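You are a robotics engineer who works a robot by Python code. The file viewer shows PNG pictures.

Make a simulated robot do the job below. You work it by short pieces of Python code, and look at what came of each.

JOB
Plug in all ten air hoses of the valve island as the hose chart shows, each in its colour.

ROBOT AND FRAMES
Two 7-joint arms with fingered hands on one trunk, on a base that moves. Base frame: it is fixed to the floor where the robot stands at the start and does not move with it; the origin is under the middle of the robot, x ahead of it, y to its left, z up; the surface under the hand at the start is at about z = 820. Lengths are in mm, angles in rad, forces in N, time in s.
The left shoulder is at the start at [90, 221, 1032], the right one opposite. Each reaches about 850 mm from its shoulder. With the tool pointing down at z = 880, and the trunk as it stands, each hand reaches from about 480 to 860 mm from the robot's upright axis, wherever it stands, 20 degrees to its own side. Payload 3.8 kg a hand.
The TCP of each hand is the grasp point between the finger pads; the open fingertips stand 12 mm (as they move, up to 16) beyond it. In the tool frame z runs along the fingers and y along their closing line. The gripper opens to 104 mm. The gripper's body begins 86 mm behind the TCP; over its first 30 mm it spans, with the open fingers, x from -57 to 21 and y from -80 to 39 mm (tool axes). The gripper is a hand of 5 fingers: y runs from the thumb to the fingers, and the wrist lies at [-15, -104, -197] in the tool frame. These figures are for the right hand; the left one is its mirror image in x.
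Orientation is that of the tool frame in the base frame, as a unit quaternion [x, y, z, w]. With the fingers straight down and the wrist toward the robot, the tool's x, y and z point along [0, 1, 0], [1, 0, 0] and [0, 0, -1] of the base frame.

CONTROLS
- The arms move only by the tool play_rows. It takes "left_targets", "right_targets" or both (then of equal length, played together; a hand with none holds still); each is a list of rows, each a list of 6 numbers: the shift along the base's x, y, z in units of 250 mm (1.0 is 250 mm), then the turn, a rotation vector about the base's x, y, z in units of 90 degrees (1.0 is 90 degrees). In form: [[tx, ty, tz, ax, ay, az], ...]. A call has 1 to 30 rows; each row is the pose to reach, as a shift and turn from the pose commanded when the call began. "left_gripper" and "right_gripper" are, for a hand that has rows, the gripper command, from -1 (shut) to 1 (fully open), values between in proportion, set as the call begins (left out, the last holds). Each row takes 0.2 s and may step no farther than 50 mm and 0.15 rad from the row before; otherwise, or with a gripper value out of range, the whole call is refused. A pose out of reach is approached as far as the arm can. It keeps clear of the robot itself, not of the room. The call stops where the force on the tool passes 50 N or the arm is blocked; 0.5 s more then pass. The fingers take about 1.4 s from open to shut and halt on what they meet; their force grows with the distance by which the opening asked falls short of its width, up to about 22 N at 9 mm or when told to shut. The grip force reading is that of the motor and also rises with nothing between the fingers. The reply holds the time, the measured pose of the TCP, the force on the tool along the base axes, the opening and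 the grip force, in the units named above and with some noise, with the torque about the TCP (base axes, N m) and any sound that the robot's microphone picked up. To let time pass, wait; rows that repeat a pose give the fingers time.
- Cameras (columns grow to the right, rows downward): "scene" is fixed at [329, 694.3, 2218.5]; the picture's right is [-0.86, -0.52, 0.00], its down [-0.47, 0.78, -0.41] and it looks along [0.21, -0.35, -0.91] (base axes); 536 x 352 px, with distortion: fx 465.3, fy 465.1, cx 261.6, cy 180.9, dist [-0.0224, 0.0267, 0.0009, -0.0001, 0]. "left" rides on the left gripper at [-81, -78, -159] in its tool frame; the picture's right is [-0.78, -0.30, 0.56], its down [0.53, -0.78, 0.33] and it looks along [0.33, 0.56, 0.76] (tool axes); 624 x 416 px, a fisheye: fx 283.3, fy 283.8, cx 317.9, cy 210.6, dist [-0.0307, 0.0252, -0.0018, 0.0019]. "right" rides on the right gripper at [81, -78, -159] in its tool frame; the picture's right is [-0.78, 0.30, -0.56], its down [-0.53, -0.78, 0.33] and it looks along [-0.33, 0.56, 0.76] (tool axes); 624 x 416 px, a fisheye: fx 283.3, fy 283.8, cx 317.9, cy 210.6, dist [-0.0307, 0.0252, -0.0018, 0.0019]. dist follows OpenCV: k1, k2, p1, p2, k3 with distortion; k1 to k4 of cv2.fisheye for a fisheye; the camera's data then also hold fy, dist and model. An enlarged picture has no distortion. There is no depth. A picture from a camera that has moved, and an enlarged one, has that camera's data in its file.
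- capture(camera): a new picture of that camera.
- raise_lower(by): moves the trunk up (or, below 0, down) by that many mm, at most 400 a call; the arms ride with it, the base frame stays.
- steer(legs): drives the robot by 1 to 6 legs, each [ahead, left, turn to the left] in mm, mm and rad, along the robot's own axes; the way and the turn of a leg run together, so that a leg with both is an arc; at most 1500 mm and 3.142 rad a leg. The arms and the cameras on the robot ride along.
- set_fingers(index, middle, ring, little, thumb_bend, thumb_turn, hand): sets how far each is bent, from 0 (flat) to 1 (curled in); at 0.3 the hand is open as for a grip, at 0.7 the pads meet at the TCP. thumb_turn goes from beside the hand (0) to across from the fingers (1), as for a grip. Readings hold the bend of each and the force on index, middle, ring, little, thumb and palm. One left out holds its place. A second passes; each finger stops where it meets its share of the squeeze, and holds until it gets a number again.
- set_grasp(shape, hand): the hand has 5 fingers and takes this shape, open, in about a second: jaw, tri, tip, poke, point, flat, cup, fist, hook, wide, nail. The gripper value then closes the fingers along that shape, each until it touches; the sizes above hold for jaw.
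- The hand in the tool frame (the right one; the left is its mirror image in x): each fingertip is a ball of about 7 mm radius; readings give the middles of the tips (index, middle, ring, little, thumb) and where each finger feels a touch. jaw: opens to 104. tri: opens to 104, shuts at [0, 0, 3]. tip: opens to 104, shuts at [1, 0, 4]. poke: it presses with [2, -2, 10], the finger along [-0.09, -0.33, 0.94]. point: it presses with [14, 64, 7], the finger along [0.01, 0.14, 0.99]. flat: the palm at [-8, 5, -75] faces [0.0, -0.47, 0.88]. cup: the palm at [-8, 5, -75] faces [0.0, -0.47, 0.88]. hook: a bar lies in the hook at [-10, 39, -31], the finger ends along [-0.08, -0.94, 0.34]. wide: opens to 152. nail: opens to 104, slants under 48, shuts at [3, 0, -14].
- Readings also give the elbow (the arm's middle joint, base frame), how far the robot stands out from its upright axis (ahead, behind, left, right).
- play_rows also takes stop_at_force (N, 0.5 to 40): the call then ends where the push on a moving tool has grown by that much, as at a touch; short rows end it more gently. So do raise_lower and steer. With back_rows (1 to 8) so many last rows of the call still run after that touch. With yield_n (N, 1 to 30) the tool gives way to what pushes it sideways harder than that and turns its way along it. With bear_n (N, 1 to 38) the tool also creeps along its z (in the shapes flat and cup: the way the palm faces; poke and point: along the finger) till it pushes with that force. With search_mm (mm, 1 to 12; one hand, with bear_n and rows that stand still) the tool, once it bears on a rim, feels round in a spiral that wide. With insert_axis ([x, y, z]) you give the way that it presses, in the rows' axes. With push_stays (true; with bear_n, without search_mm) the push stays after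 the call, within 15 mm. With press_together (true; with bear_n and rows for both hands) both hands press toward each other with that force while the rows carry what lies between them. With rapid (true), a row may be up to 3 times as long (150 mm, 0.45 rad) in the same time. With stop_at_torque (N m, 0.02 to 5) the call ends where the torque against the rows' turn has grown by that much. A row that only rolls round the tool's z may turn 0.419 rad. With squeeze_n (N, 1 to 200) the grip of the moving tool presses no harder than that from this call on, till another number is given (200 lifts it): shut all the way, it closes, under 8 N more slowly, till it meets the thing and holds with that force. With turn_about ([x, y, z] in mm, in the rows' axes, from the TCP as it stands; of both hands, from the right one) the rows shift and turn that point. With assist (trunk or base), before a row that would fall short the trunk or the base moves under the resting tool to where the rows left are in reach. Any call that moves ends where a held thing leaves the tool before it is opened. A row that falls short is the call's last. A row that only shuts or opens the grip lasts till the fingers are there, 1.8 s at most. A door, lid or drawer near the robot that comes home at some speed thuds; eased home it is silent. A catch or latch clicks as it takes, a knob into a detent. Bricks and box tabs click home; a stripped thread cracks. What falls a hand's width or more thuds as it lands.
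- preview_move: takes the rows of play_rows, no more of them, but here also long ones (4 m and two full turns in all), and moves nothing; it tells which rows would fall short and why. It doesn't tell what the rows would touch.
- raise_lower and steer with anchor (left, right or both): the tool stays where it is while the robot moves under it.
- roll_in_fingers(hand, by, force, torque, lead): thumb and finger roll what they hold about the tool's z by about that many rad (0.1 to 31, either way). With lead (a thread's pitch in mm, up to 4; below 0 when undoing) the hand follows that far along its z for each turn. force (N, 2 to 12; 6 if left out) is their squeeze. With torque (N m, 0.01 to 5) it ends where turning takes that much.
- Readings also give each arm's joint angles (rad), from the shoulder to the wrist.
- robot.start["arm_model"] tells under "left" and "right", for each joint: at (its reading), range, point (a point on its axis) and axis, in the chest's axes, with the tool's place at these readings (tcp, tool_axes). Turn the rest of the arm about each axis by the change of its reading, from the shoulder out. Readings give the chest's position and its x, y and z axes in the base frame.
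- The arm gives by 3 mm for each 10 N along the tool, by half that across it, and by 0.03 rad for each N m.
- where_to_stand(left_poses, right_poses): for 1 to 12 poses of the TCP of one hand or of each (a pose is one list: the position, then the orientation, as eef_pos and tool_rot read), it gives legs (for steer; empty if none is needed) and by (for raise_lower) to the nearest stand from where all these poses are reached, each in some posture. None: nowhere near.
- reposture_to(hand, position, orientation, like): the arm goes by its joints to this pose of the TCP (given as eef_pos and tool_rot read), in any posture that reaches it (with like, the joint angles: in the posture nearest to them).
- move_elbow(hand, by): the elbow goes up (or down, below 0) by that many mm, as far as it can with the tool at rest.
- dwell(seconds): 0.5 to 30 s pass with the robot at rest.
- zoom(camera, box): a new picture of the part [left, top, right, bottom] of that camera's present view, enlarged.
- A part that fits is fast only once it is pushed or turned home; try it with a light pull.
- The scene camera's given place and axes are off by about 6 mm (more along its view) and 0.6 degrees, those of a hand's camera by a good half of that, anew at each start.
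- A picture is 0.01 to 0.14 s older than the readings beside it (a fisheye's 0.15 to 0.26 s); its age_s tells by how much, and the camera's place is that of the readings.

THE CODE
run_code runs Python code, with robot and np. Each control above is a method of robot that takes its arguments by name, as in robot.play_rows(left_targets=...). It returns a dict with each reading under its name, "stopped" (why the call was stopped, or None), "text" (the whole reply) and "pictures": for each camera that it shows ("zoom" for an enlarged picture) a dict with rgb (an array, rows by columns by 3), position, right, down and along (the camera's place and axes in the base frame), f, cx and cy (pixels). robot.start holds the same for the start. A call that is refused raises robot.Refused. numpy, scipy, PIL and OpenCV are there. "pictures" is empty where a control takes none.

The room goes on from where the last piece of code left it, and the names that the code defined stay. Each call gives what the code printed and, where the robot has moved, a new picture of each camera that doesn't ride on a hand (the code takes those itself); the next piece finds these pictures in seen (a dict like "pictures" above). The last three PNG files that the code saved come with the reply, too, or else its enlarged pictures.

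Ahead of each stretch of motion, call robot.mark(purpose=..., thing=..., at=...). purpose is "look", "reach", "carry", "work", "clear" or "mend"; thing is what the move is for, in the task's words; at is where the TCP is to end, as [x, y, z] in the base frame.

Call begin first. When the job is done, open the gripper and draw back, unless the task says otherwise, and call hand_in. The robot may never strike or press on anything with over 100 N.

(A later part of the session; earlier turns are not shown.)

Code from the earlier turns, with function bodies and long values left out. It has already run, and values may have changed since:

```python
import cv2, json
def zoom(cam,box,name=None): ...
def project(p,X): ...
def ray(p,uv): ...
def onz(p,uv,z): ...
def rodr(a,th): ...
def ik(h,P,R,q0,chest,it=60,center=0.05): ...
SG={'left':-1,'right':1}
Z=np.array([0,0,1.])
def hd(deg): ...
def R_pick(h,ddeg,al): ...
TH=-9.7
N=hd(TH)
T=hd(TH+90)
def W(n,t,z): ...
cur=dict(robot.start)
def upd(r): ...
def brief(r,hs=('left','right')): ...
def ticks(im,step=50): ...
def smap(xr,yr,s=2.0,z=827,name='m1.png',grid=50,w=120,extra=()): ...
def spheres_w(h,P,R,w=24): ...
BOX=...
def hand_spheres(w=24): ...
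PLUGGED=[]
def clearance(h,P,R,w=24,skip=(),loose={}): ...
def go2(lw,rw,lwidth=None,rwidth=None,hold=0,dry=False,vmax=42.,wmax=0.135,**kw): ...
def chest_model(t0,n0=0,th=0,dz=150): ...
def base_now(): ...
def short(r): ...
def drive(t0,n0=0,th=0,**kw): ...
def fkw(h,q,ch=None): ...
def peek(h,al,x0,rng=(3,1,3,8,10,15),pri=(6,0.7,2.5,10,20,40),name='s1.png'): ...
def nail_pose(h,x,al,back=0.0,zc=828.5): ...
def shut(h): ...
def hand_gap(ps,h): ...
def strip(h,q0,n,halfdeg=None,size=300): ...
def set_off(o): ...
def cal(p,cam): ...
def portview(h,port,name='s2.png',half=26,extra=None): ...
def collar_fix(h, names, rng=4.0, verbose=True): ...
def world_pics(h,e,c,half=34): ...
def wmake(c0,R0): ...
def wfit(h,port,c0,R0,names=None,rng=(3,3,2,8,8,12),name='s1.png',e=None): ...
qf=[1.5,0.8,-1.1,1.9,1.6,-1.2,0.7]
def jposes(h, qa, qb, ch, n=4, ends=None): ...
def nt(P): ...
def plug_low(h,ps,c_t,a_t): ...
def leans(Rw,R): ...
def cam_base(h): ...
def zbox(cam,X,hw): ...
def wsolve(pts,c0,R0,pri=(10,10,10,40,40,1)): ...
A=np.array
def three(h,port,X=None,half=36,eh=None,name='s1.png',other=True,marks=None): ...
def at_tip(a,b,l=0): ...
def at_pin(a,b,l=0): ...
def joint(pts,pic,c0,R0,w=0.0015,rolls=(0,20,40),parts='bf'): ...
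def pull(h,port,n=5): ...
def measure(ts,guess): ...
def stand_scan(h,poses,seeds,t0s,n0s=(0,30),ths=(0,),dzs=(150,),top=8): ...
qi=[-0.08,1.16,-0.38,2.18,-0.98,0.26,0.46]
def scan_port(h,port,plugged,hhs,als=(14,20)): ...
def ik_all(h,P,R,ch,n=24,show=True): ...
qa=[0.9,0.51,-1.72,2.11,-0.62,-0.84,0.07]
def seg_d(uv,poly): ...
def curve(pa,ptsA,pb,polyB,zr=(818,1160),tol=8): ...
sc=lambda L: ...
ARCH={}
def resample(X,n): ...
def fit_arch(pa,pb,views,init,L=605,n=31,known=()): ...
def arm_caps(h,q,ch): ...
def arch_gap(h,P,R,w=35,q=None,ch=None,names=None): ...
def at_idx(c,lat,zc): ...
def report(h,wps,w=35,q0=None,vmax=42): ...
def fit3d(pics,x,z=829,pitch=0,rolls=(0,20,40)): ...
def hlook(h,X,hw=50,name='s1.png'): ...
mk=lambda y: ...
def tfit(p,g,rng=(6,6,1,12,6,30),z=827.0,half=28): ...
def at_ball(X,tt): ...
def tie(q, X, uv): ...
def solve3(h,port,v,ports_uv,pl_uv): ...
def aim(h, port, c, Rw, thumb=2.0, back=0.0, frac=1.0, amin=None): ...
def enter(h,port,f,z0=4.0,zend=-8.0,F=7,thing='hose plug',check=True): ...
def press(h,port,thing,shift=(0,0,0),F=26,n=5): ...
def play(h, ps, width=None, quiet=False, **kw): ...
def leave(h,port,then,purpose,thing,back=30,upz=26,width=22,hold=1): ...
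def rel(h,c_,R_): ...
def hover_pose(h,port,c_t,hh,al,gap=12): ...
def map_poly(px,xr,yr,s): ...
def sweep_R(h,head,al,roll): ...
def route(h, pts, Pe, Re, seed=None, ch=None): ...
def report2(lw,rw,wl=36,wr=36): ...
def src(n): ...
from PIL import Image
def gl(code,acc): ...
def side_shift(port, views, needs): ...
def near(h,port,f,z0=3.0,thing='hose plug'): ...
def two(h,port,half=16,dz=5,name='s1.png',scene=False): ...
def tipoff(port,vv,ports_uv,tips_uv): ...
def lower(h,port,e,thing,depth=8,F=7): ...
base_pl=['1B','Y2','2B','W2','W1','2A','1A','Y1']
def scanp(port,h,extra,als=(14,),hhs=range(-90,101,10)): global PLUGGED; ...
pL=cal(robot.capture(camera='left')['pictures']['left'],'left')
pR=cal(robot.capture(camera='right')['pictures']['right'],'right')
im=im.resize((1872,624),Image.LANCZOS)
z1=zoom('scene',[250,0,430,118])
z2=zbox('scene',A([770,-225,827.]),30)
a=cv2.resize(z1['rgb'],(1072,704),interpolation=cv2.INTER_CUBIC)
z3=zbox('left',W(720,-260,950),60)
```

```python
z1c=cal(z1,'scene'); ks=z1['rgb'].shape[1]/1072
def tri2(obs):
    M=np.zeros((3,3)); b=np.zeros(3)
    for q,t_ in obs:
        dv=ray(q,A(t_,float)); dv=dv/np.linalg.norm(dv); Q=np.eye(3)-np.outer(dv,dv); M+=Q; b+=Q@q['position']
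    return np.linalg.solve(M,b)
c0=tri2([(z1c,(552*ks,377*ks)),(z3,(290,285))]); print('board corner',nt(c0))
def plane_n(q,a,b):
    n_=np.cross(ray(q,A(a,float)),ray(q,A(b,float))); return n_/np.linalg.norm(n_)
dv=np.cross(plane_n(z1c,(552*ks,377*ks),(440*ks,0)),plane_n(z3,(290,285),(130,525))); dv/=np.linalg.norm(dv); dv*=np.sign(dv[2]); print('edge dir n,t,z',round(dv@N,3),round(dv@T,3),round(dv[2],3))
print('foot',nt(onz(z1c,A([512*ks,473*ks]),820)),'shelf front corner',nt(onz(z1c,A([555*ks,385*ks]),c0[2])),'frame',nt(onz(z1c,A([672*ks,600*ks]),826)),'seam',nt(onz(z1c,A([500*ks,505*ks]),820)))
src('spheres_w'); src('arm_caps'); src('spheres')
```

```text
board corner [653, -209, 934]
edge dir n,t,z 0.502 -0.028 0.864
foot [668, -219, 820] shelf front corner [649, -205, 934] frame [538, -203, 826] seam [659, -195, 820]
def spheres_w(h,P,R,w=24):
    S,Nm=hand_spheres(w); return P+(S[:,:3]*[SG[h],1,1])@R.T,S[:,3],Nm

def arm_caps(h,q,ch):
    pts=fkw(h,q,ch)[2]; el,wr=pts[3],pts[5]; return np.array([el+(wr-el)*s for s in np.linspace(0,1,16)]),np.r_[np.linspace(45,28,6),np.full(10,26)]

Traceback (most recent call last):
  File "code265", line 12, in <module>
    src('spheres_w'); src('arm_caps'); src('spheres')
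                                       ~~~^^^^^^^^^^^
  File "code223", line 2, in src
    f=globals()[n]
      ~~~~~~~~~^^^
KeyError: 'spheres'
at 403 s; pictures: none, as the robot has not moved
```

```python
S_,Nm_=hand_spheres(22)
for n_ in sorted(set(Nm_)): 
    idx=[i for i,x in enumerate(Nm_) if x==n_]; print(n_,S_[idx].round().astype(int).tolist()[:12])
BOX['shelf']=(649,865,-700,-205,820,934); BOX['wall']=(862,900,-700,900,820,1600); BOX['frame']=(300,540,-700,-203,820,830)
for i,z_ in enumerate(range(934,1250,20)): BOX['board%d'%i]=(652+0.58*(z_-934),865,-700,-207,z_,z_+20)
for (x,y,hdg) in ((556,-249,183),(553,-219,178),(553,-204,176),(562,-299,170),(558,-272,172),(556,-258,175)):
    print((x,y,hdg),nt(A([x,y,827])),[(al,[c for c in clearance('right',*nail_pose('right',(x,y,hdg),al,3,830.7),22) if c[1]!='table'][0]) for al in (0,7,14)])
```

```text
boom [[20, -78, -158, 9], [32, -79, -160, 9], [44, -80, -162, 9], [56, -82, -163, 8], [68, -83, -165, 8], [80, -84, -167, 8]]
cam [[86, -84, -166, 21]]
curl [[-10, 3, -32, 8], [-10, 15, -35, 9], [-10, 27, -38, 9], [-10, 24, -56, 10], [-10, 22, -75, 10], [-10, -4, -48, 8], [-26, 3, -39, 8], [-26, 15, -42, 9], [-26, 27, -45, 9], [-26, 24, -64, 10], [-26, 22, -82, 10], [-26, -4, -55, 8]]
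flange [[-15, -62, -140, 40], [-15, -85, -172, 38], [-15, -104, -197, 42]]
idx [[2, 10, -14, 7], [2, 19, -16, 8], [0, 27, -17, 8], [1, 33, -24, 8], [2, 38, -32, 9], [3, 44, -39, 9], [4, 37, -51, 10], [4, 31, -63, 10], [5, 25, -75, 11]]
palm [[6, 15, -80, 17], [4, -3, -92, 18], [2, -20, -103, 19], [0, -38, -115, 20], [-18, 15, -80, 17], [-18, -3, -92, 18], [-17, -20, -103, 19], [-17, -38, -115, 20], [-42, 15, -80, 17], [-39, -3, -92, 18], [-36, -20, -103, 19], [-33, -38, -115, 20]]
thumb [[2, -12, -16, 8], [2, -19, -17, 9], [1, -26, -18, 9], [0, -34, -20, 10], [2, -39, -31, 11], [3, -43, -41, 12], [5, -48, -52, 13], [6, -50, -62, 18], [6, -49, -76, 18], [6, -48, -90, 19]]
(556, -249, 183) [590, -152, 827] [(0, (-10.8, 'board0', 'flange')), (7, (-25.3, 'board0', 'flange')), (14, (-33.3, 'board0', 'flange'))]
(553, -219, 178) [582, -123, 827] [(0, (9.7, 'board0', 'flange')), (7, (-3.9, 'board1', 'flange')), (14, (-23.0, 'board2', 'flange'))]
(553, -204, 176) [579, -108, 827] [(0, (20.6, 'board0', 'flange')), (7, (4.4, 'board2', 'flange')), (14, (-17.6, 'board2', 'flange'))]
(562, -299, 170) [604, -200, 827] [(0, (-15.5, 'shelf', 'palm')), (7, (-27.2, 'board0', 'flange')), (14, (-40.0, 'board0', 'flange'))]
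(558, -272, 172) [596, -174, 827] [(0, (-6.3, 'shelf', 'palm')), (7, (-20.8, 'board0', 'flange')), (14, (-35.5, 'board0', 'flange'))]
(556, -258, 175) [592, -161, 827] [(0, (-4.4, 'board0', 'flange')), (7, (-19.6, 'board0', 'flange')), (14, (-34.2, 'board0', 'flange'))]
at 403 s; pictures: none, as the robot has not moved
```

```python
scanp('Z1','right',[],als=(0,4,8))
def arc(th,r=236): return A([790,-225.])+r*hd(th)[:2]
def marg(h,pz,seeds,ch):
    best=-9
    for sd in seeds:
        q,e_,m,_=ik(h,pz[0],pz[1],sd,ch,it=40); v=min(m,q[3]-0.25) if e_<2 else -e_/100
        best=max(best,v)
    return round(float(best),2)
qp=[0.93,0.2,-0.75,1.0,1.3,-1.5,-1.0]
Lp={'Ka':nail_pose('left',(554,-195,180),5,3,830.7),'Ka155a0':nail_pose('left',(*arc(148),155),0,3,830.7),'Ka165a21':nail_pose('left',(*arc(148),165),21,3,830.7),'Ka155a21':nail_pose('left',(*arc(148),155),21,3,830.7),'3B':hover_pose('left','3B',A([-3,-1,-8.]),50,21,-11)}
Rp={'Bb':nail_pose('right',(579,-111,143),-10,3,830.7),'Ba':nail_pose('right',(624,-66,141),-5,3,830.7),'BbS':nail_pose('right',(555,-245,178),-10,3,830.7),'Kb':nail_pose('right',(*arc(172),174),8,3,830.7),'Z1':hover_pose('right','Z1',A([3,-1,-8.]),-5,8,-11)}
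print(list(Lp),list(Rp))
for dz in (80,150):
  for t0 in (-200,-130,-60,10,80,150):
    ch=chest_model(t0,25,0,dz)
    print(dz,t0,[marg('left',p,[qp,qf] if k!='3B' else [qa,qi],ch) for k,p in Lp.items()],[marg('right',p,[qp,qf] if k!='Z1' else [qa,qi],ch) for k,p in Rp.items()])
```

```text
Z1 right 0 [] -60:3 -50:4 -40:6 -30:5 -20:6 -10:8 0:8 10:5
Z1 right 4 [] -60:7 -50:9 -40:10 -30:11 -20:12 -10:14 0:13 10:10
Z1 right 8 [] -70:0(PY1/palm) -60:7 -50:14 -40:14 -30:14 -20:15 -10:16 0:16 10:15 20:0(table/cam)
['Ka', 'Ka155a0', 'Ka165a21', 'Ka155a21', '3B'] ['Bb', 'Ba', 'BbS', 'Kb', 'Z1']
80 -200 [0.83, 0.52, 0.06, -0.19, 0.21] [0.37, -0.75, 0.71, 0.39, 0.37]
80 -130 [0.88, 0.59, 0.21, -0.14, 0.04] [0.61, 0.33, 0.89, 0.62, 0.36]
80 -60 [0.74, 0.64, 0.11, -0.15, -0.69] [0.82, 0.58, 0.86, 0.69, 0.16]
80 10 [0.54, 0.63, -0.1, -0.3, -1.14] [0.89, 0.78, 0.8, 0.64, -0.09]
80 80 [0.29, 0.41, -0.3, -0.51, -0.85] [0.83, 0.96, 0.73, 0.57, -1.06]
80 150 [-1.37, -0.1, -0.58, -0.81, -0.13] [0.83, 1.06, 0.65, 0.5, -1.53]
150 -200 [0.8, 0.24, -0.5, -0.64, 0.42] [0.23, -1.18, 0.57, -0.26, 0.41]
150 -130 [0.75, 0.33, -0.45, -0.6, 0.27] [0.5, -0.03, 0.75, 0.11, 0.57]
150 -60 [0.59, 0.26, -0.43, -0.6, 0.16] [0.72, 0.42, 0.85, 0.39, 0.38]
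150 10 [0.35, -0.04, -0.55, -0.73, 0.12] [0.91, 0.65, 0.84, 0.47, 0.24]
150 80 [-0.25, -0.3, -0.74, -0.93, 0.14] [1.07, 0.83, 0.77, 0.44, 0.15]
150 150 [-1.25, -0.59, -1.01, -1.19, 0.22] [1.07, 0.93, 0.61, 0.28, 0.11]
at 403 s; pictures: none, as the robot has not moved
```

```python
old=list(PLUGGED); PLUGGED[:]=base_pl
for al in (14,17,21):
    for hh in (40,50,60):
        print(al,hh,clearance('left',*hover_pose('left','3B',A([-3,-1,-7.5]),hh,al,-11),22,skip=('3B',))[:3])
PLUGGED[:]=old
for hdg in (160,170,180):
    print('R at',hdg,[(al,[c for c in clearance('right',*nail_pose('right',(562,-303,hdg),al,3,830.7),10) if c[1]!='table'][0]) for al in (-10,-15,-22)])
Lp={'Ka14':nail_pose('left',(554,-193,180),14,3,830.7),'Ka18':nail_pose('left',(554,-193,180),18,3,830.7),'hov':(W(650,70,1010),R_pick('left',165,-15)),'3B':hover_pose('left','3B',A([-3,-1,-8.]),50,18,-11)}
Rp={'Ba':nail_pose('right',(624,-66,141),-10,3,830.7),'hov':(W(670,-125,975),R_pick('right',160,-10)),'Bb':nail_pose('right',(579,-111,143),-15,3,830.7),'BbS':nail_pose('right',(562,-303,170),-15,3,830.7),'Kb':nail_pose('right',(*arc(165),170),10,3,830.7),'Z1':hover_pose('right','Z1',A([3,-1,-8.]),0,10,-11)}
print(list(Lp),list(Rp))
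for dz in (40,80,120,160):
  for t0 in (-230,-180,-130,-80):
    ch=chest_model(t0,30,0,dz)
    print(dz,t0,[marg('left',p,[qp,qf] if k!='3B' else [qa,qi],ch) for k,p in Lp.items()],[marg('right',p,[qp,qf] if k!='Z1' else [qa,qi],ch) for k,p in Rp.items()])
```

```text
14 40 [(2.9, 'c3A', 'thumb'), (8.1, 'c4B', 'idx'), (12.0, 'c4A', 'palm')]
14 50 [(3.1, 'c3A', 'thumb'), (9.6, 'c4B', 'idx'), (10.2, 'c4A', 'thumb')]
14 60 [(4.9, 'c4A', 'thumb'), (6.8, 'c3A', 'thumb'), (12.5, 'table', 'cam')]
17 40 [(5.7, 'c3A', 'thumb'), (8.9, 'c4B', 'idx'), (12.1, 'P2A', 'thumb')]
17 50 [(5.8, 'c3A', 'thumb'), (10.6, 'c4B', 'idx'), (13.3, 'c4A', 'thumb')]
17 60 [(7.7, 'c4A', 'thumb'), (8.7, 'c3A', 'thumb'), (14.1, 'c4B', 'idx')]
21 40 [(9.4, 'c3A', 'thumb'), (10.0, 'c4B', 'idx'), (11.6, 'P2A', 'thumb')]
21 50 [(9.4, 'c3A', 'thumb'), (11.8, 'c4B', 'idx'), (17.5, 'c4A', 'thumb')]
21 60 [(10.9, 'c3A', 'thumb'), (11.4, 'c4A', 'thumb'), (15.2, 'c4B', 'idx')]
R at 160 [(-10, (-4.5, 'shelf', 'palm')), (-15, (-0.3, 'shelf', 'curl')), (-22, (4.7, 'shelf', 'curl'))]
R at 170 [(-10, (-4.1, 'shelf', 'palm')), (-15, (1.1, 'shelf', 'curl')), (-22, (5.8, 'shelf', 'curl'))]
R at 180 [(-10, (-3.3, 'shelf', 'palm')), (-15, (3.5, 'shelf', 'palm')), (-22, (9.2, 'shelf', 'curl'))]
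['Ka14', 'Ka18', 'hov', '3B'] ['Ba', 'hov', 'Bb', 'BbS', 'Kb', 'Z1']
40 -230 [0.65, 0.6, 0.39, 0.19] [-0.55, 0.47, 0.31, 0.88, 0.29, 0.27]
40 -180 [0.69, 0.65, 0.45, 0.05] [0.22, 0.63, 0.49, 0.96, 0.48, 0.38]
40 -130 [0.73, 0.69, 0.5, -0.67] [0.41, 0.76, 0.65, 0.92, 0.63, 0.21]
40 -80 [0.77, 0.73, 0.55, -1.69] [0.58, 0.72, 0.81, 0.91, 0.72, 0.05]
80 -230 [0.68, 0.63, 0.44, 0.28] [-2.39, 0.45, 0.27, 0.83, 0.14, 0.32]
80 -180 [0.73, 0.67, 0.5, 0.15] [0.14, 0.6, 0.45, 0.96, 0.39, 0.46]
80 -130 [0.77, 0.71, 0.55, 0.03] [0.36, 0.74, 0.62, 1.02, 0.56, 0.3]
80 -80 [0.74, 0.7, 0.6, -0.47] [0.54, 0.78, 0.77, 0.99, 0.7, 0.16]
120 -230 [0.7, 0.64, 0.48, 0.4] [-1.57, 0.4, 0.2, 0.77, -0.31, 0.36]
120 -180 [0.75, 0.67, 0.55, 0.27] [-0.48, 0.56, 0.4, 0.89, 0.1, 0.52]
120 -130 [0.74, 0.63, 0.6, 0.16] [0.28, 0.7, 0.57, 1.0, 0.43, 0.41]
120 -80 [0.65, 0.55, 0.65, 0.08] [0.47, 0.82, 0.73, 1.04, 0.58, 0.28]
160 -230 [0.52, 0.35, 0.52, 0.53] [-1.44, 0.29, 0.07, 0.68, -0.6, 0.37]
160 -180 [0.52, 0.35, 0.59, 0.4] [-0.62, 0.49, 0.32, 0.81, -0.31, 0.54]
160 -130 [0.47, 0.28, 0.65, 0.3] [0.09, 0.64, 0.5, 0.91, -0.09, 0.55]
160 -80 [0.35, 0.06, 0.7, 0.23] [0.36, 0.73, 0.66, 0.92, 0.2, 0.42]
at 403 s; pictures: none, as the robot has not moved
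```

```python
SB,poly=map_poly([(585,578),(620,568),(680,545),(760,527),(830,500),(870,475),(900,467),(935,473),(949,495),(944,540),(965,585),(972,620),(955,642)],(380,900),(-300,760),1.25)
def fish(p,uv):
    # fisheye pixel -> pixel of an ideal pinhole picture with the same axes
    K=A([[283.3,0,317.9],[0,283.8,210.6],[0,0,1]]); D=A([-0.0307,0.0252,-0.0018,0.0019])
    return cv2.fisheye.undistortPoints(A(uv,float).reshape(-1,1,2),K,D,P=K).reshape(-1,2)
print({k:(v if k!='rgb' else 0) for k,v in pL.items()}.keys())
vl=A([(440,190),(415,220),(396,254)])/1.5; vr=(A([(1520,158),(1555,190),(1580,222),(1600,265)])-[936,0])/1.5
ARCH['B3']=fit_arch('1A','Y1',[(SB,poly,1.0),(pL,vl,0.5),(pR,vr,0.5)],[(380,370,1000),(420,300,1090),(450,250,1130),(420,170,1080),(380,125,1000)])
```

```text
dict_keys(['position', 'right', 'down', 'along', 'f', 'cx', 'cy', 'fy', 'dist', 'model', 'age_s', 'rgb'])
1A Y1 cost 22 [[368, 392, 918], [379, 370, 973], [396, 348, 1026], [402, 325, 1081], [414, 308, 1137], [444, 265, 1152], [439, 221, 1114], [418, 195, 1064], [398, 156, 1022], [378, 124, 975], [366, 115, 918]]
at 403 s; pictures: none, as the robot has not moved
```

```python
r=leave('right','Y1',[],None,None,back=36,upz=40)
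print(nt(cur['left_eef_pos']),nt(cur['right_eef_pos']),cur['stands out'])
robot.mark(purpose='reach',thing='woven black and blue hoses',at=[float(v) for v in W(600,40,860)])
r=drive(-130,30)
print(r['text'].split('\n')[:3])
```

```text
t 404.8 stopped None
  right pos [352.8, 58.7, 938.7] F [0.1, -0.1, 0.9] w 21.9 ff [0.1, 0.0, 0.2, 0.0, 0.0, 0.0] q [-1.01, 0.92, 0.11, 1.93, -0.08, 0.65, -0.81]
  > right joints allow a turn about the tool's z of: [4.189, -0.524]
[343, 401, 928] [338, 117, 939] [303.0, 355.0, 425.0, 530.0]
t 412.2 stopped stopped in leg 1: the robot was blocked (the scanner: something stands in the base's way); the commanded pose is now the measured one
  left pos [330.3, -37.5, 927.8] F [0.0, 0.1, -0.2] w 22.2 ff [0.0, 0.1, 0.0, 0.0, 0.0, 0.0] q [-0.49, 0.51, -0.58, 1.96, -0.76, 0.28, -0.64]
  right pos [277.9, -317.7, 939.5] F [0.0, -0.3, 0.0] w 21.9 ff [0.0, 0.0, 0.1, 0.1, 0.1, 0.0] q [-1.01, 0.92, 0.11, 1.93, -0.08, 0.65, -0.81]
  > stops so far: 1
  > stopped in leg 1: the robot was blocked (the scanner: something stands in the base's way); the commanded pose is now the measured one
base n,t,th 37.3 21.2 -0.1
['time: 412.2', 'left_eef_pos: [330.3, -37.5, 927.8]', 'left_tool_rot: [0.742, -0.165, 0.632, 0.15]']
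at 412 s; pictures: scene
```

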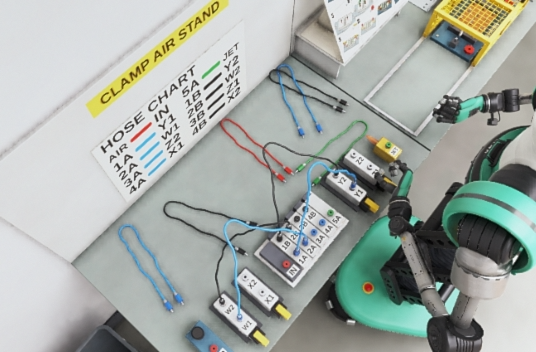

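```python
print(r['text'])
pL=cal(robot.capture(camera='left')['pictures']['left'],'left'); pR=cal(robot.capture(camera='right')['pictures']['right'],'right')
im=Image.new('RGB',(1248,416)); im.paste(Image.fromarray((255*(pL['rgb']/255.)**0.6).astype(np.uint8)),(0,0)); im.paste(Image.fromarray((255*(pR['rgb']/255.)**0.6).astype(np.uint8)),(624,0)); im=im.resize((1872,624),Image.LANCZOS); im.save('s1.png')
z1=zoom('scene',[310,110,536,340]); Image.fromarray(cv2.resize((255*(z1['rgb']/255.)**0.7).astype(np.uint8),None,fx=2,fy=2,interpolation=cv2.INTER_CUBIC)).save('s2.png')
```

```text
time: 412.2
left_eef_pos: [330.3, -37.5, 927.8]
left_tool_rot: [0.742, -0.165, 0.632, 0.15]
left_ft_force: [0.0, 0.1, -0.2]
left_torque: [0.02, 0.0, -0.05]
left_gripper_width: 22.2
left_finger_force: 0.1
left_shape: nail
left_bend: [0.72, 0.93, 0.95, 0.96, 0.5, 1.0]
left_finger forces: [0.0, 0.1, 0.0, 0.0, 0.0, 0.0]
left_fingertips: [[-1.9, 18.9, -13.9], [7.7, -4.4, -48.4], [24.5, -7.1, -55.9], [35.8, -9.3, -63.2], [-2.2, -18.8, -14.2]]
left_joint angles: [-0.49, 0.513, -0.578, 1.957, -0.764, 0.284, -0.639]
left_elbow: [8.9, 371.2, 1098.7]
right_eef_pos: [277.9, -317.7, 939.5]
right_tool_rot: [0.038, 0.787, -0.02, 0.616]
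right_ft_force: [0.0, -0.3, 0.0]
right_torque: [0.0, -0.02, 0.04]
right_gripper_width: 21.9
right_finger_force: 0.0
right_shape: nail
right_bend: [0.72, 0.93, 0.95, 0.97, 0.5, 1.0]
right_finger forces: [0.0, 0.0, 0.1, 0.1, 0.1, 0.0]
right_fingertips: [[3.5, 18.8, -14.3], [-9.0, -4.3, -47.3], [-25.0, -7.6, -55.8], [-38.0, -8.0, -62.1], [2.2, -19.0, -14.8]]
right_joint angles: [-1.009, 0.923, 0.11, 1.93, -0.084, 0.649, -0.806]
right_elbow: [-156.7, -418.2, 1227.5]
trunk travel left (down, up): [-411.0, 46.0]
robot x, y, heading: [40.3, 14.6, -0.171]
stands out: [303.0, 354.0, 425.0, 530.0]
chest position: [10.7, 17.6, 1340.8]
chest axes: [[0.9854, -0.17, -0.0065], [0.17, 0.9854, 0.0001], [0.0063, -0.0012, 1.0]]
stops so far: 1
stopped in leg 1: the robot was blocked (the scanner: something stands in the base's way); the commanded pose is now the measured one
at 412 s; pictures: s1.png, s2.png
```

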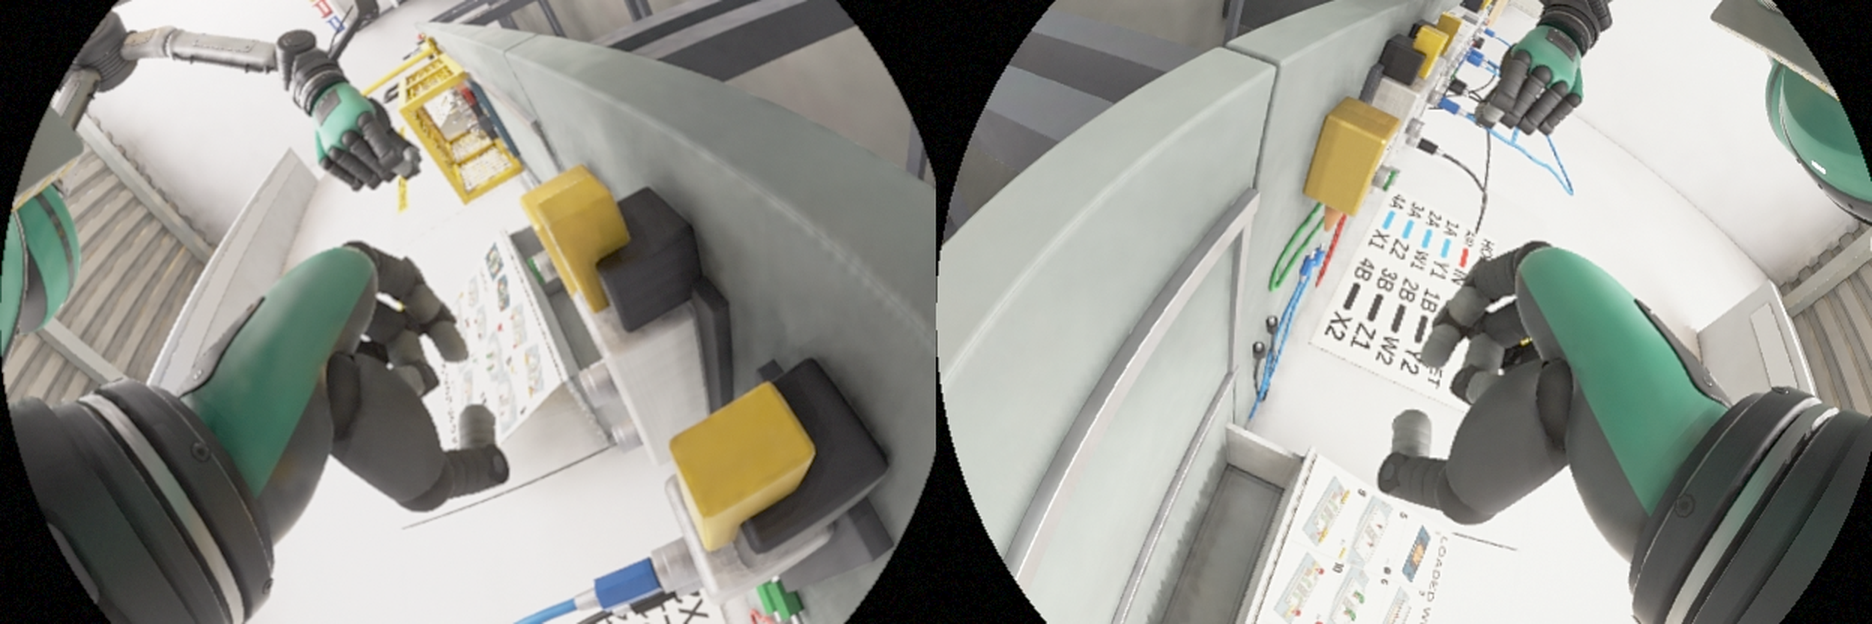

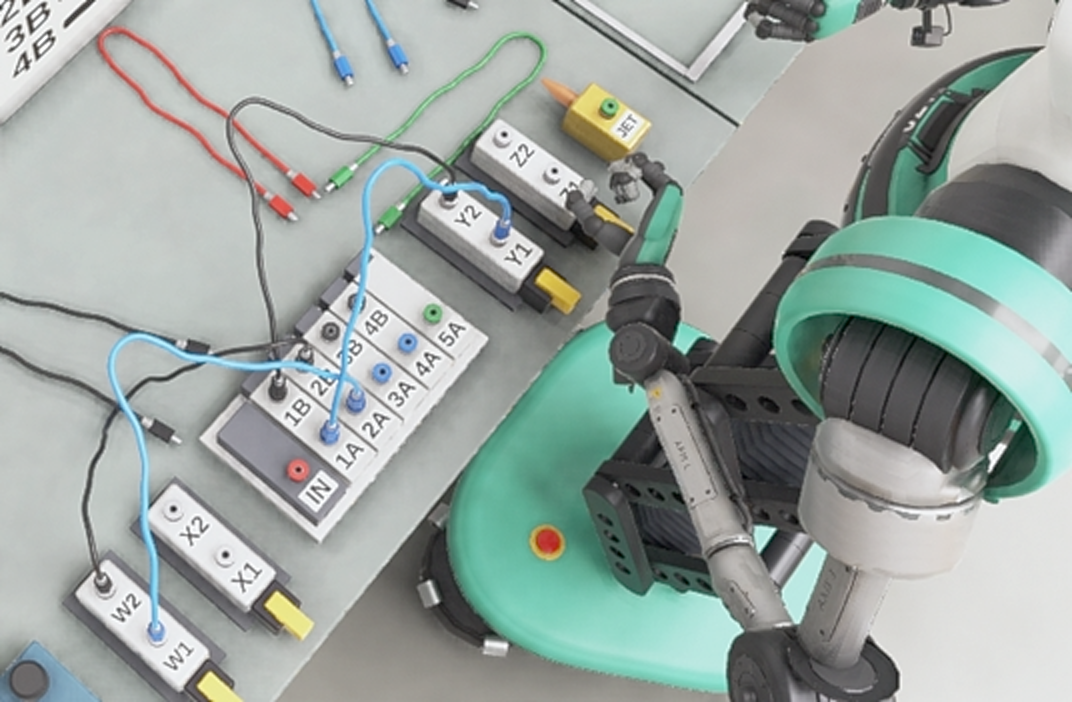

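```python
za=cal(zoom('left',[300,0,560,130]),'left'); zb=cal(zoom('right',[20,0,280,170]),'right')
ims=[]
for q in (za,zb):
    im=(255*(q['rgb']/255.)**0.55).astype(np.uint8).copy()
    for n_,t_,col in ((290,-125,(255,0,0)),(290,-260,(0,255,0))):
        pts=[project(q,W(n_,t_,z_)) for z_ in range(0,800,50)]
        for (u,v),z_ in zip(pts,range(0,800,50)):
            if (W(n_,t_,z_)-q['position'])@q['along']>0 and abs(u)<3000 and abs(v)<3000: cv2.circle(im,(int(u),int(v)),3,col,-1)
    ims.append(cv2.copyMakeBorder(ticks(im),0,624-im.shape[0],0,0,cv2.BORDER_CONSTANT))
Image.fromarray(np.hstack(ims)).save('s1.png'); print(nt(za['position']),nt(zb['position']),za['rgb'].shape,zb['rgb'].shape)
zc_=cal(z1,'scene'); kk=z1['rgb'].shape[1]/1072
for nm,uv,z_ in (('wheel',(425,590),80),('wheel',(432,520),80),('base front',(470,460),200),('base front',(570,345),200)): print(nm,nt(onz(zc_,A(uv)*kk,z_)))
```

```text
[191, 141, 868] [166, -358, 894] (624, 624, 3) (624, 624, 3)
wheel [206, 277, 80]
wheel [261, 188, 80]
base front [269, 114, 200]
base front [259, -125, 200]
at 412 s; pictures: s1.png
```

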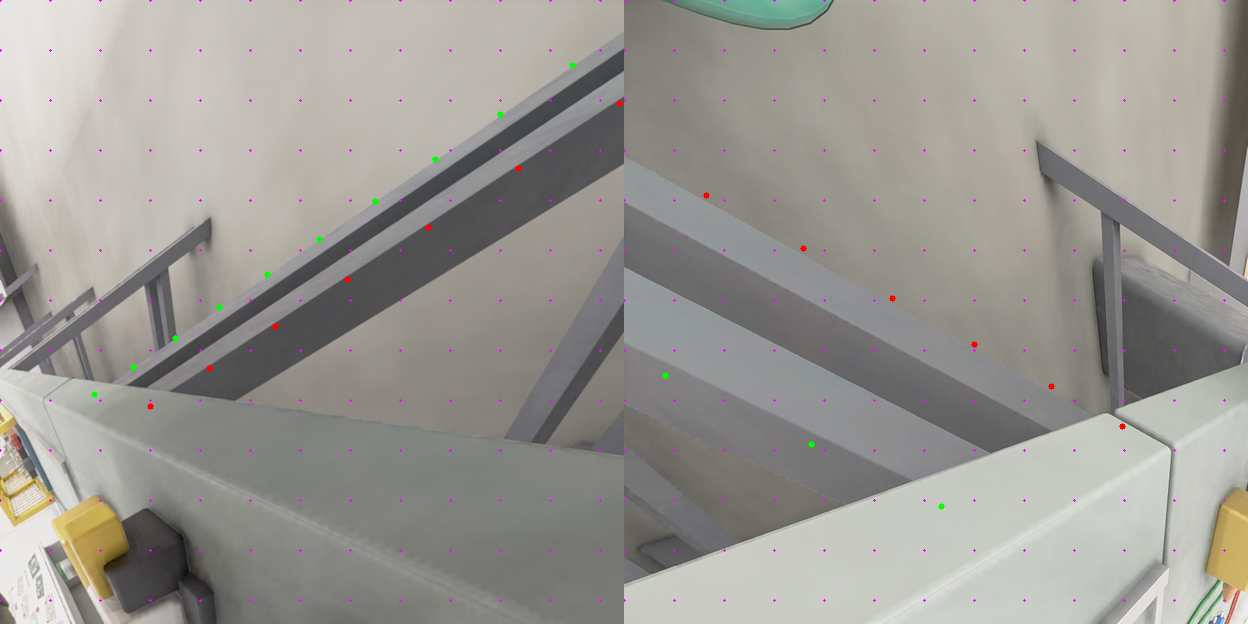

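```python
Rp['Ba']=nail_pose('right',(624,-66,141),-15,3,830.7); Rp['BbS']=nail_pose('right',(555,-232,176),-15,3,830.7)
print(list(Lp),list(Rp))
for dz in (80,110,140):
  for t0 in (-150,-120,-90,-60):
    ch=chest_model(t0,12,0,dz)
    print(dz,t0,[marg('left',p,[qp,qf] if k!='3B' else [qa,qi],ch) for k,p in Lp.items()],[marg('right',p,[qp,qf] if k!='Z1' else [qa,qi],ch) for k,p in Rp.items()])
```

```text
['Ka14', 'Ka18', 'hov', '3B'] ['Ba', 'hov', 'Bb', 'BbS', 'Kb', 'Z1']
80 -150 [0.73, 0.67, 0.52, 0.11] [0.23, 0.62, 0.52, 0.84, 0.41, 0.38]
80 -120 [0.75, 0.69, 0.55, 0.05] [0.36, 0.7, 0.62, 0.91, 0.52, 0.29]
80 -90 [0.7, 0.64, 0.58, 0.0] [0.47, 0.77, 0.71, 0.98, 0.61, 0.21]
80 -60 [0.62, 0.57, 0.61, -0.34] [0.57, 0.76, 0.8, 0.96, 0.69, 0.13]
110 -150 [0.66, 0.54, 0.55, 0.2] [0.15, 0.59, 0.48, 0.79, 0.1, 0.47]
110 -120 [0.63, 0.5, 0.58, 0.15] [0.29, 0.67, 0.58, 0.86, 0.32, 0.38]
110 -90 [0.58, 0.44, 0.62, 0.1] [0.41, 0.73, 0.67, 0.93, 0.43, 0.29]
110 -60 [0.51, 0.35, 0.64, 0.06] [0.52, 0.76, 0.76, 0.99, 0.51, 0.22]
140 -150 [0.46, 0.26, 0.58, 0.31] [-0.6, 0.51, 0.43, 0.73, -0.22, 0.56]
140 -120 [0.41, 0.19, 0.62, 0.25] [0.19, 0.58, 0.53, 0.8, -0.09, 0.47]
140 -90 [0.34, -0.02, 0.65, 0.21] [0.34, 0.63, 0.63, 0.87, -0.05, 0.39]
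140 -60 [0.21, -0.07, 0.68, 0.17] [0.45, 0.67, 0.72, 0.93, 0.21, 0.32]
at 412 s; pictures: none, as the robot has not moved
```

```python
b=base_now(); d1=rodr(Z,-b[2])@(W(13,0,0)-A([b[0],b[1],0])); d2=rodr(Z,-b[2])@(W(12,-110,0)-W(13,0,0))
robot.mark(purpose='reach',thing='woven black and blue hoses',at=[float(v) for v in W(600,40,860)])
r=upd(robot.steer(legs=[[float(d1[0]),float(d1[1]),0.0],[float(d2[0]),float(d2[1]),0.0]])); brief(r)
b=base_now(); print('base n,t,th',round(np.r_[b[:2],0]@N,1),round(np.r_[b[:2],0]@T,1),round(np.degrees(b[2])-TH,2)); print(nt(cur['left_eef_pos']),nt(cur['right_eef_pos']))
```

```text
t 415.8 stopped stopped in leg 2: the robot was blocked (the scanner: something stands in the base's way); the commanded pose is now the measured one
  left pos [298.3, -88.0, 927.7] F [0.0, -0.2, 0.3] w 22.2 ff [0.1, 0.0, 0.1, 0.1, 0.0, 0.0] q [-0.49, 0.51, -0.58, 1.96, -0.76, 0.28, -0.64]
  right pos [246.2, -369.3, 938.4] F [-0.3, -0.1, -0.1] w 21.9 ff [0.1, 0.0, 0.0, 0.0, 0.0, 0.0] q [-1.01, 0.92, 0.11, 1.93, -0.08, 0.65, -0.81]
  > stops so far: 2
  > stopped in leg 2: the robot was blocked (the scanner: something stands in the base's way); the commanded pose is now the measured one
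base n,t,th 14.9 -34.1 -0.1
[309, -36, 928] [305, -323, 938]
at 416 s; pictures: scene
```

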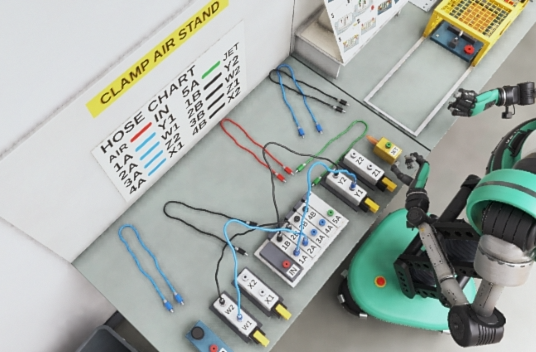

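```python
print(list(Lp),list(Rp))
for (t0,n0) in ((-34,15),(-110,-6),(-160,-6)):
  for dz in (60,100,140,200):
    ch=chest_model(t0,n0,0,dz)
    print(t0,dz,[marg('left',p,[qp,qf] if k!='3B' else [qa,qi],ch) for k,p in Lp.items()],[marg('right',p,[qp,qf] if k!='Z1' else [qa,qi],ch) for k,p in Rp.items()])
for (t0,n0) in ((-34,15),(-110,-6)):
  ch=chest_model(t0,n0,0,90)
  for key in ('Ka18','hov'):
    for sd in (qp,qf,[1.3,0.1,-1.5,1.0,1.9,-1.2,-0.8],[0.6,0.1,0,1.0,0.5,-1.5,-0.8]):
        q,e_,m,pts=ik('left',*Lp[key],sd,ch,it=30,center=0.0); print(t0,key,q.round(2),round(e_),'elbow',nt(fkw('left',q,ch)[2][3]),arch_gap('left',*Lp[key],22,q,ch)[:2])
```

```text
['Ka14', 'Ka18', 'hov', '3B'] ['Ba', 'hov', 'Bb', 'BbS', 'Kb', 'Z1']
-34 60 [0.6, 0.56, 0.61, -1.23] [0.68, 0.71, 0.89, 0.92, 0.68, 0.0]
-34 100 [0.51, 0.39, 0.66, -0.05] [0.62, 0.77, 0.86, 0.97, 0.65, 0.12]
-34 140 [0.1, -0.12, 0.71, 0.14] [0.55, 0.71, 0.8, 0.97, 0.35, 0.26]
-34 200 [-0.54, -0.66, 0.58, 0.39] [0.32, 0.42, 0.67, 0.62, -0.38, 0.5]
-110 60 [0.72, 0.61, 0.52, 0.02] [0.38, 0.66, 0.64, 0.91, 0.51, 0.23]
-110 100 [0.5, 0.33, 0.56, 0.14] [0.29, 0.56, 0.59, 0.85, 0.13, 0.34]
-110 140 [-0.06, -0.17, 0.57, 0.28] [0.11, 0.39, 0.52, 0.76, -0.27, 0.47]
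-110 200 [-0.54, -0.66, 0.24, 0.51] [-1.0, -0.17, 0.32, 0.3, -0.77, 0.7]
-160 60 [0.68, 0.62, 0.46, 0.12] [0.16, 0.53, 0.47, 0.79, 0.29, 0.39]
-160 100 [0.56, 0.42, 0.51, 0.23] [-0.42, 0.43, 0.42, 0.73, -0.15, 0.49]
-160 140 [0.17, -0.1, 0.48, 0.37] [-0.59, 0.19, 0.33, 0.64, -0.45, 0.61]
-160 200 [-0.43, -0.56, -0.05, 0.6] [-1.56, -0.34, -0.61, 0.02, -0.98, 0.59]
-34 Ka18 [ 1.21 -0.04 -0.72  0.72  1.27 -1.45 -0.84] 0 elbow [337, 156, 1005] [(-29, 'B3', 'arm', [388, 139, 1001]), (12, 'K3', 'arm', [454, 133, 971])]
-34 Ka18 [ 1.38  0.07 -1.22  0.72  1.78 -1.27 -0.83] 0 elbow [352, 180, 1036] [(-29, 'B3', 'arm', [398, 157, 1023]), (16, 'K3', 'arm', [467, 144, 986])]
-34 Ka18 [ 1.44  0.09 -1.38  0.72  1.94 -1.22 -0.85] 0 elbow [356, 183, 1049] [(-26, 'B3', 'arm', [403, 167, 1033]), (21, 'K3', 'arm', [472, 148, 990])]
-34 Ka18 [ 1.12 -0.26 -0.12  0.72  0.65 -1.62 -0.96] 0 elbow [319, 109, 991] [(-5, 'B3', 'arm', [378, 125, 976]), (34, 'K3', 'arm', [446, 128, 959])]
-34 hov [ 1.38  0.34 -0.58  1.14  1.33 -1.64 -1.19] 0 elbow [345, 269, 1054] [(-11, 'B3', 'arm', [441, 227, 1122]), (84, 'K3', 'arm', [545, 210, 1035])]
-34 hov [ 1.59  0.52 -1.05  1.14  1.73 -1.41 -1.18] 0 elbow [339, 310, 1105] [(-20, 'B3', 'arm', [445, 255, 1147]), (94, 'K3', 'thumb', [586, 225, 1049])]
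-34 hov [ 1.7   0.56 -1.26  1.14  1.89 -1.32 -1.2 ] 0 elbow [336, 319, 1129] [(-22, 'B3', 'arm', [440, 275, 1154]), (94, 'K3', 'thumb', [586, 225, 1049])]
-34 hov [ 1.27  0.05 -0.1   1.14  0.83 -1.89 -1.32] 0 elbow [347, 198, 1026] [(-28, 'B3', 'arm', [422, 199, 1071]), (66, 'K3', 'arm', [500, 177, 1011])]
-110 Ka18 [ 1.24  0.07 -0.68  0.67  1.32 -1.52 -0.96] 0 elbow [321, 112, 1011] [(1, 'B3', 'arm', [383, 131, 989]), (38, 'K3', 'arm', [454, 133, 971])]
-110 Ka18 [ 1.39  0.18 -1.19  0.67  1.82 -1.36 -0.96] 0 elbow [331, 135, 1040] [(0, 'B3', 'arm', [390, 143, 1007]), (39, 'K3', 'arm', [458, 136, 976])]
-110 Ka18 [ 1.44  0.19 -1.36  0.67  1.98 -1.31 -0.97] 0 elbow [334, 139, 1052] [(4, 'B3', 'arm', [393, 148, 1012]), (42, 'K3', 'arm', [463, 140, 981])]
-110 Ka18 [ 1.16 -0.14 -0.07  0.67  0.69 -1.69 -1.06] 0 elbow [310, 68, 997] [(29, 'B3', 'arm', [376, 122, 969]), (59, 'K3', 'arm', [446, 128, 959])]
-110 hov [ 1.44  0.41 -0.55  0.95  1.36 -1.69 -1.38] 0 elbow [323, 212, 1075] [(-7, 'B3', 'arm', [435, 215, 1103]), (94, 'K3', 'thumb', [586, 225, 1049])]
-110 hov [ 1.61  0.56 -1.02  0.95  1.76 -1.5  -1.38] 0 elbow [314, 244, 1113] [(-3, 'B3', 'arm', [444, 236, 1133]), (94, 'K3', 'thumb', [586, 225, 1049])]
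-110 hov [ 1.71  0.59 -1.23  0.95  1.93 -1.42 -1.4 ] 0 elbow [311, 251, 1133] [(3, 'B3', 'arm', [444, 242, 1138]), (94, 'K3', 'thumb', [586, 225, 1049])]
-110 hov [ 1.36  0.16 -0.06  0.95  0.86 -1.89 -1.48] 0 elbow [332, 157, 1053] [(8, 'B3', 'arm', [413, 187, 1054]), (85, 'K3', 'arm', [486, 162, 1002])]
at 416 s; pictures: none, as the robot has not moved
```

```python
b=base_now(); d1=rodr(Z,-b[2])@(W(-8,-50,0)-A([b[0],b[1],0])); d2=rodr(Z,-b[2])@(W(-8,-120,0)-W(-8,-50,0))
r=upd(robot.steer(legs=[[float(d1[0]),float(d1[1]),0.0],[float(d2[0]),float(d2[1]),0.0]])); brief(r)
b=base_now(); print('base n,t,th',round(np.r_[b[:2],0]@N,1),round(np.r_[b[:2],0]@T,1),round(np.degrees(b[2])-TH,2)); print(nt(cur['left_eef_pos']),nt(cur['right_eef_pos']))
```

```text
t 418.1 stopped None
  left pos [259.7, -169.3, 927.3] F [0.3, -0.9, -0.3] w 22.0 ff [0.0, 0.0, 0.0, 0.0, 0.0, 0.1] q [-0.49, 0.51, -0.58, 1.96, -0.76, 0.28, -0.64]
  right pos [208.5, -449.9, 938.8] F [0.4, 0.5, -0.3] w 21.9 ff [0.1, 0.0, 0.0, 0.0, 0.0, 0.1] q [-1.01, 0.92, 0.11, 1.93, -0.08, 0.65, -0.81]
  > stops so far: 2
base n,t,th -12.9 -120.6 -0.27
[285, -123, 927] [281, -408, 939]
at 418 s; pictures: scene
```

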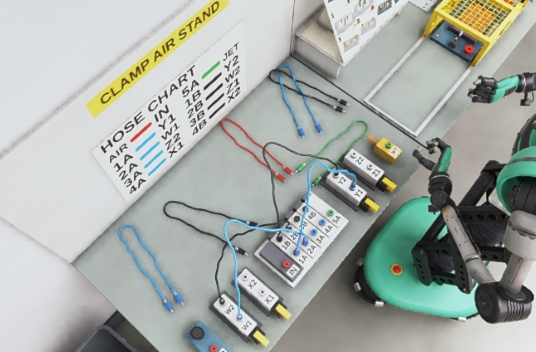

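```python
chL=chest_model(-120.6,-12.9,-0.27,60)
Ba=(624,-66,141)
pBa=nail_pose('right',Ba,-15,3,830.7); qBa=ik('right',*pBa,qp,chL); print(qBa[0].round(2),qBa[1],round(qBa[2],2),nt(fkw('right',qBa[0],chL)[2][3]))
def body(h,P,R,q,ch,w=22):
    X,rr,Nm=spheres_w(h,P,R,w); X2,r2=arm_caps(h,q,ch); return np.vstack([X,X2]),np.r_[rr,r2],list(Nm)+['arm']*len(r2)
def gapLR(bl,br):
    D=np.linalg.norm(bl[0][:,None]-br[0][None],axis=2)-bl[1][:,None]-br[1][None]; i,j=np.unravel_index(D.argmin(),D.shape); return round(D.min()),bl[2][i],br[2][j]
bR=body('right',*pBa,qBa[0],chL)
for n_,t_,z_ in ((380,-10,950),(400,0,950),(400,20,930),(420,20,1000),(360,-20,930)):
    for al in (-10,-25,-40):
        Rw_=R_pick('left',175,al); best=max((ik('left',W(n_,t_,z_),Rw_,sd,chL) for sd in (qf,qp)),key=lambda o:o[2]-o[1])
        print((n_,t_,z_),al,round(best[1]),round(best[2],2),best[0].round(2),gapLR(body('left',W(n_,t_,z_),Rw_,best[0],chL),bR),arch_gap('left',W(n_,t_,z_),Rw_,22,best[0],chL)[:1],clearance('left',W(n_,t_,z_),Rw_,22)[:1])
```

```text
[ 1.5  -0.11 -1.36  0.86  1.04 -0.89 -0.16] 3.3873360913804827e-13 0.29 [334, -283, 1025]
(380, -10, 950) -10 0 0.17 [ 1.42  1.21 -1.02  2.34  1.73 -1.15 -0.45] (63, 'curl', 'cam') [(73, 'B3', 'thumb', [378, 125, 976])] [(72.7, 'cZ1', 'thumb')]
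(380, -10, 950) -25 7 0.0 [ 0.89  1.14 -0.5   2.51  1.39 -1.22 -0.45] (78, 'curl', 'cam') [(76, 'B3', 'thumb', [376, 122, 969])] [(70.8, 'cZ1', 'thumb')]
(380, -10, 950) -40 142 0.0 [ 0.5   1.22 -0.23  2.51  1.1  -1.07 -0.47] (88, 'thumb', 'cam') [(78, 'B3', 'thumb', [374, 120, 962])] [(68.0, 'cZ1', 'thumb')]
(400, 0, 950) -10 0 0.25 [ 1.42  1.2  -1.02  2.27  1.75 -1.16 -0.52] (44, 'curl', 'cam') [(62, 'B3', 'thumb', [378, 125, 976])] [(74.4, 'cZ1', 'thumb')]
(400, 0, 950) -25 0 0.06 [ 1.39  1.32 -1.03  2.45  1.52 -1.   -0.49] (59, 'curl', 'cam') [(62, 'B3', 'thumb', [378, 125, 976])] [(71.8, 'cZ1', 'thumb')]
(400, 0, 950) -40 83 0.0 [ 0.56  1.19 -0.28  2.51  1.13 -1.07 -0.54] (68, 'thumb', 'cam') [(62, 'B3', 'thumb', [374, 120, 962])] [(68.6, 'cZ1', 'thumb')]
(400, 20, 930) -10 0 0.24 [ 1.34  1.27 -1.01  2.27  1.76 -1.12 -0.61] (28, 'curl', 'cam') [(37, 'B3', 'thumb', [378, 125, 976])] [(48.7, 'hY1', 'thumb')]
(400, 20, 930) -25 0 0.05 [ 1.31  1.41 -1.03  2.46  1.54 -0.92 -0.59] (44, 'curl', 'cam') [(37, 'B3', 'thumb', [374, 120, 962])] [(44.4, 'hY1', 'thumb')]
(400, 20, 930) -40 85 0.0 [ 0.24  1.27 -0.04  2.51  1.15 -0.95 -0.62] (59, 'curl', 'cam') [(38, 'B3', 'thumb', [371, 118, 955])] [(41.9, 'hY1', 'thumb')]
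(420, 20, 1000) -10 0 0.37 [ 1.54  1.17 -0.99  2.15  1.88 -1.28 -0.57] (62, 'idx', 'cam') [(71, 'B3', 'thumb', [390, 143, 1007])] [(88.5, 'hY2', 'thumb')]
(420, 20, 1000) -25 0 0.17 [ 1.48  1.3  -0.94  2.34  1.7  -1.11 -0.58] (64, 'idx', 'cam') [(68, 'B3', 'thumb', [388, 139, 1001])] [(88.6, 'hY2', 'thumb')]
(420, 20, 1000) -40 7 0.0 [ 0.78  1.21 -0.27  2.51  1.36 -1.14 -0.6 ] (64, 'idx', 'cam') [(64, 'B3', 'thumb', [385, 135, 995])] [(87.9, 'hY2', 'thumb')]
(360, -20, 930) -10 0 0.09 [ 1.38  1.23 -1.05  2.42  1.66 -1.1  -0.4 ] (76, 'curl', 'cam') [(81, 'B3', 'thumb', [371, 118, 955])] [(54.4, 'cZ1', 'thumb')]
(360, -20, 930) -25 61 0.0 [ 0.77  1.14 -0.49  2.51  1.29 -1.2  -0.4 ] (91, 'curl', 'cam') [(85, 'B3', 'thumb', [371, 118, 955])] [(53.4, 'cZ1', 'thumb')]
(360, -20, 930) -40 218 0.0 [ 0.24  1.3  -0.11  2.51  0.98 -0.99 -0.41] (103, 'curl', 'arm') [(78, 'B3', 'arm', [393, 148, 1012])] [(51.5, 'cZ1', 'thumb')]
at 418 s; pictures: none, as the robot has not moved
```

```python
wl=route('left',[(W(335,-75,960),0.5)],W(380,-12,958),R_pick('left',177,0),seed=qf)
wr=route('right',[(W(400,-310,965),0.5)],W(510,-175,945),R_pick('right',150,-15),seed=qf)
report('left',wl,w=22); report('right',wr,w=22)
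r=go2(wl,wr,dry=True)
```

```text
left end [ 0.91  0.96 -1.31  1.84  1.58 -0.88 -0.78] 0 0.68
right end [ 1.03  0.63 -1.41  1.52  1.13 -0.69 -0.4 ] 0 0.99
arches [(78, 'B3', 'thumb', [378, 125, 976], 12), (111, 'K3', 'thumb', [433, 117, 925], 12), (275, 'B2', 'arm', [388, 364, 964], 12), (293, 'K1', 'flange', [440, 358, 953], 12)]
fixed [(65.1, 'JET', 'thumb', 0), (79.3, 'Zarm', 'thumb', 0), (79.9, 'cJET', 'thumb', 1)] other hand 198 q end [ 1.03  0.97 -1.46  1.84  1.64 -0.81 -0.79]
13 rows: every row is in reach
arches [(254, 'K3', 'idx', [431, 115, 918], 11), (275, 'B3', 'idx', [371, 118, 955], 11), (478, 'K1', 'idx', [433, 351, 933], 11), (492, 'B2', 'idx', [372, 352, 937], 11)]
fixed [(109.4, 'frame', 'thumb', 0), (115.9, 'table', 'thumb', 0), (118.1, 'board0', 'curl', 11)] other hand 138 q end [ 0.81  0.57 -1.1   1.52  1.01 -0.85 -0.53]
12 rows: every row is in reach
13 rows: ['every row is in reach']
at 418 s; pictures: scene
```

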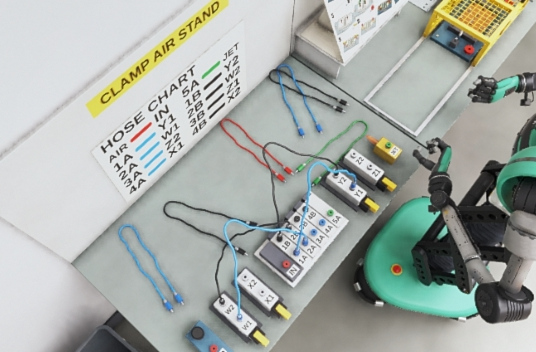

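```python
robot.mark(purpose='reach',thing='left plug of the woven blue hose',at=[float(v) for v in pBa[0]])
r=go2(wl,wr)
if not r['stopped']:
    r=upd(robot.raise_lower(by=-220,anchor='both')); brief(r); print(r['trunk travel left (down, up)'],r['chest position'],nt(r['left_elbow']),nt(r['right_elbow']))
ts,_=smap((480,900),(-340,20),s=2.0,name='s1.png')
```

```text
t 421.1 stopped None
  left pos [371.7, -77.2, 959.4] F [0.0, -0.4, 0.2] w 22.0 ff [0.0, 0.1, 0.0, 0.0, 0.0, 0.0] q [0.94, 0.96, -1.35, 1.84, 1.6, -0.86, -0.79]
  right pos [472.0, -259.0, 944.5] F [0.1, 0.5, -0.9] w 21.9 ff [0.1, 0.1, 0.0, 0.1, 0.1, 0.1] q [0.74, 0.54, -1.0, 1.52, 0.96, -0.89, -0.56]
  > left joints allow a turn about the tool's z of: [2.618, -3.142]
  > right joints allow a turn about the tool's z of: [2.269, -1.745]
  > stops so far: 2
t 425.1 stopped None
  left pos [372.8, -76.8, 960.2] F [-0.8, -0.8, -1.0] w 22.0 ff [0.0, 0.0, 0.1, 0.0, 0.0, 0.0] q [1.41, 1.13, -1.05, 2.2, 1.84, -1.22, -0.44]
  right pos [472.7, -259.4, 945.8] F [0.7, 0.4, 0.1] w 21.9 ff [0.0, 0.1, 0.0, 0.1, 0.1, 0.0] q [1.14, 0.61, -0.78, 1.95, 1.11, -1.41, -0.29]
  > stops so far: 2
[-191.0, 266.0] [-9.9, -123.9, 1118.7] [196, 352, 1075] [267, -497, 984]
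at 425 s; pictures: scene, s1.png
```

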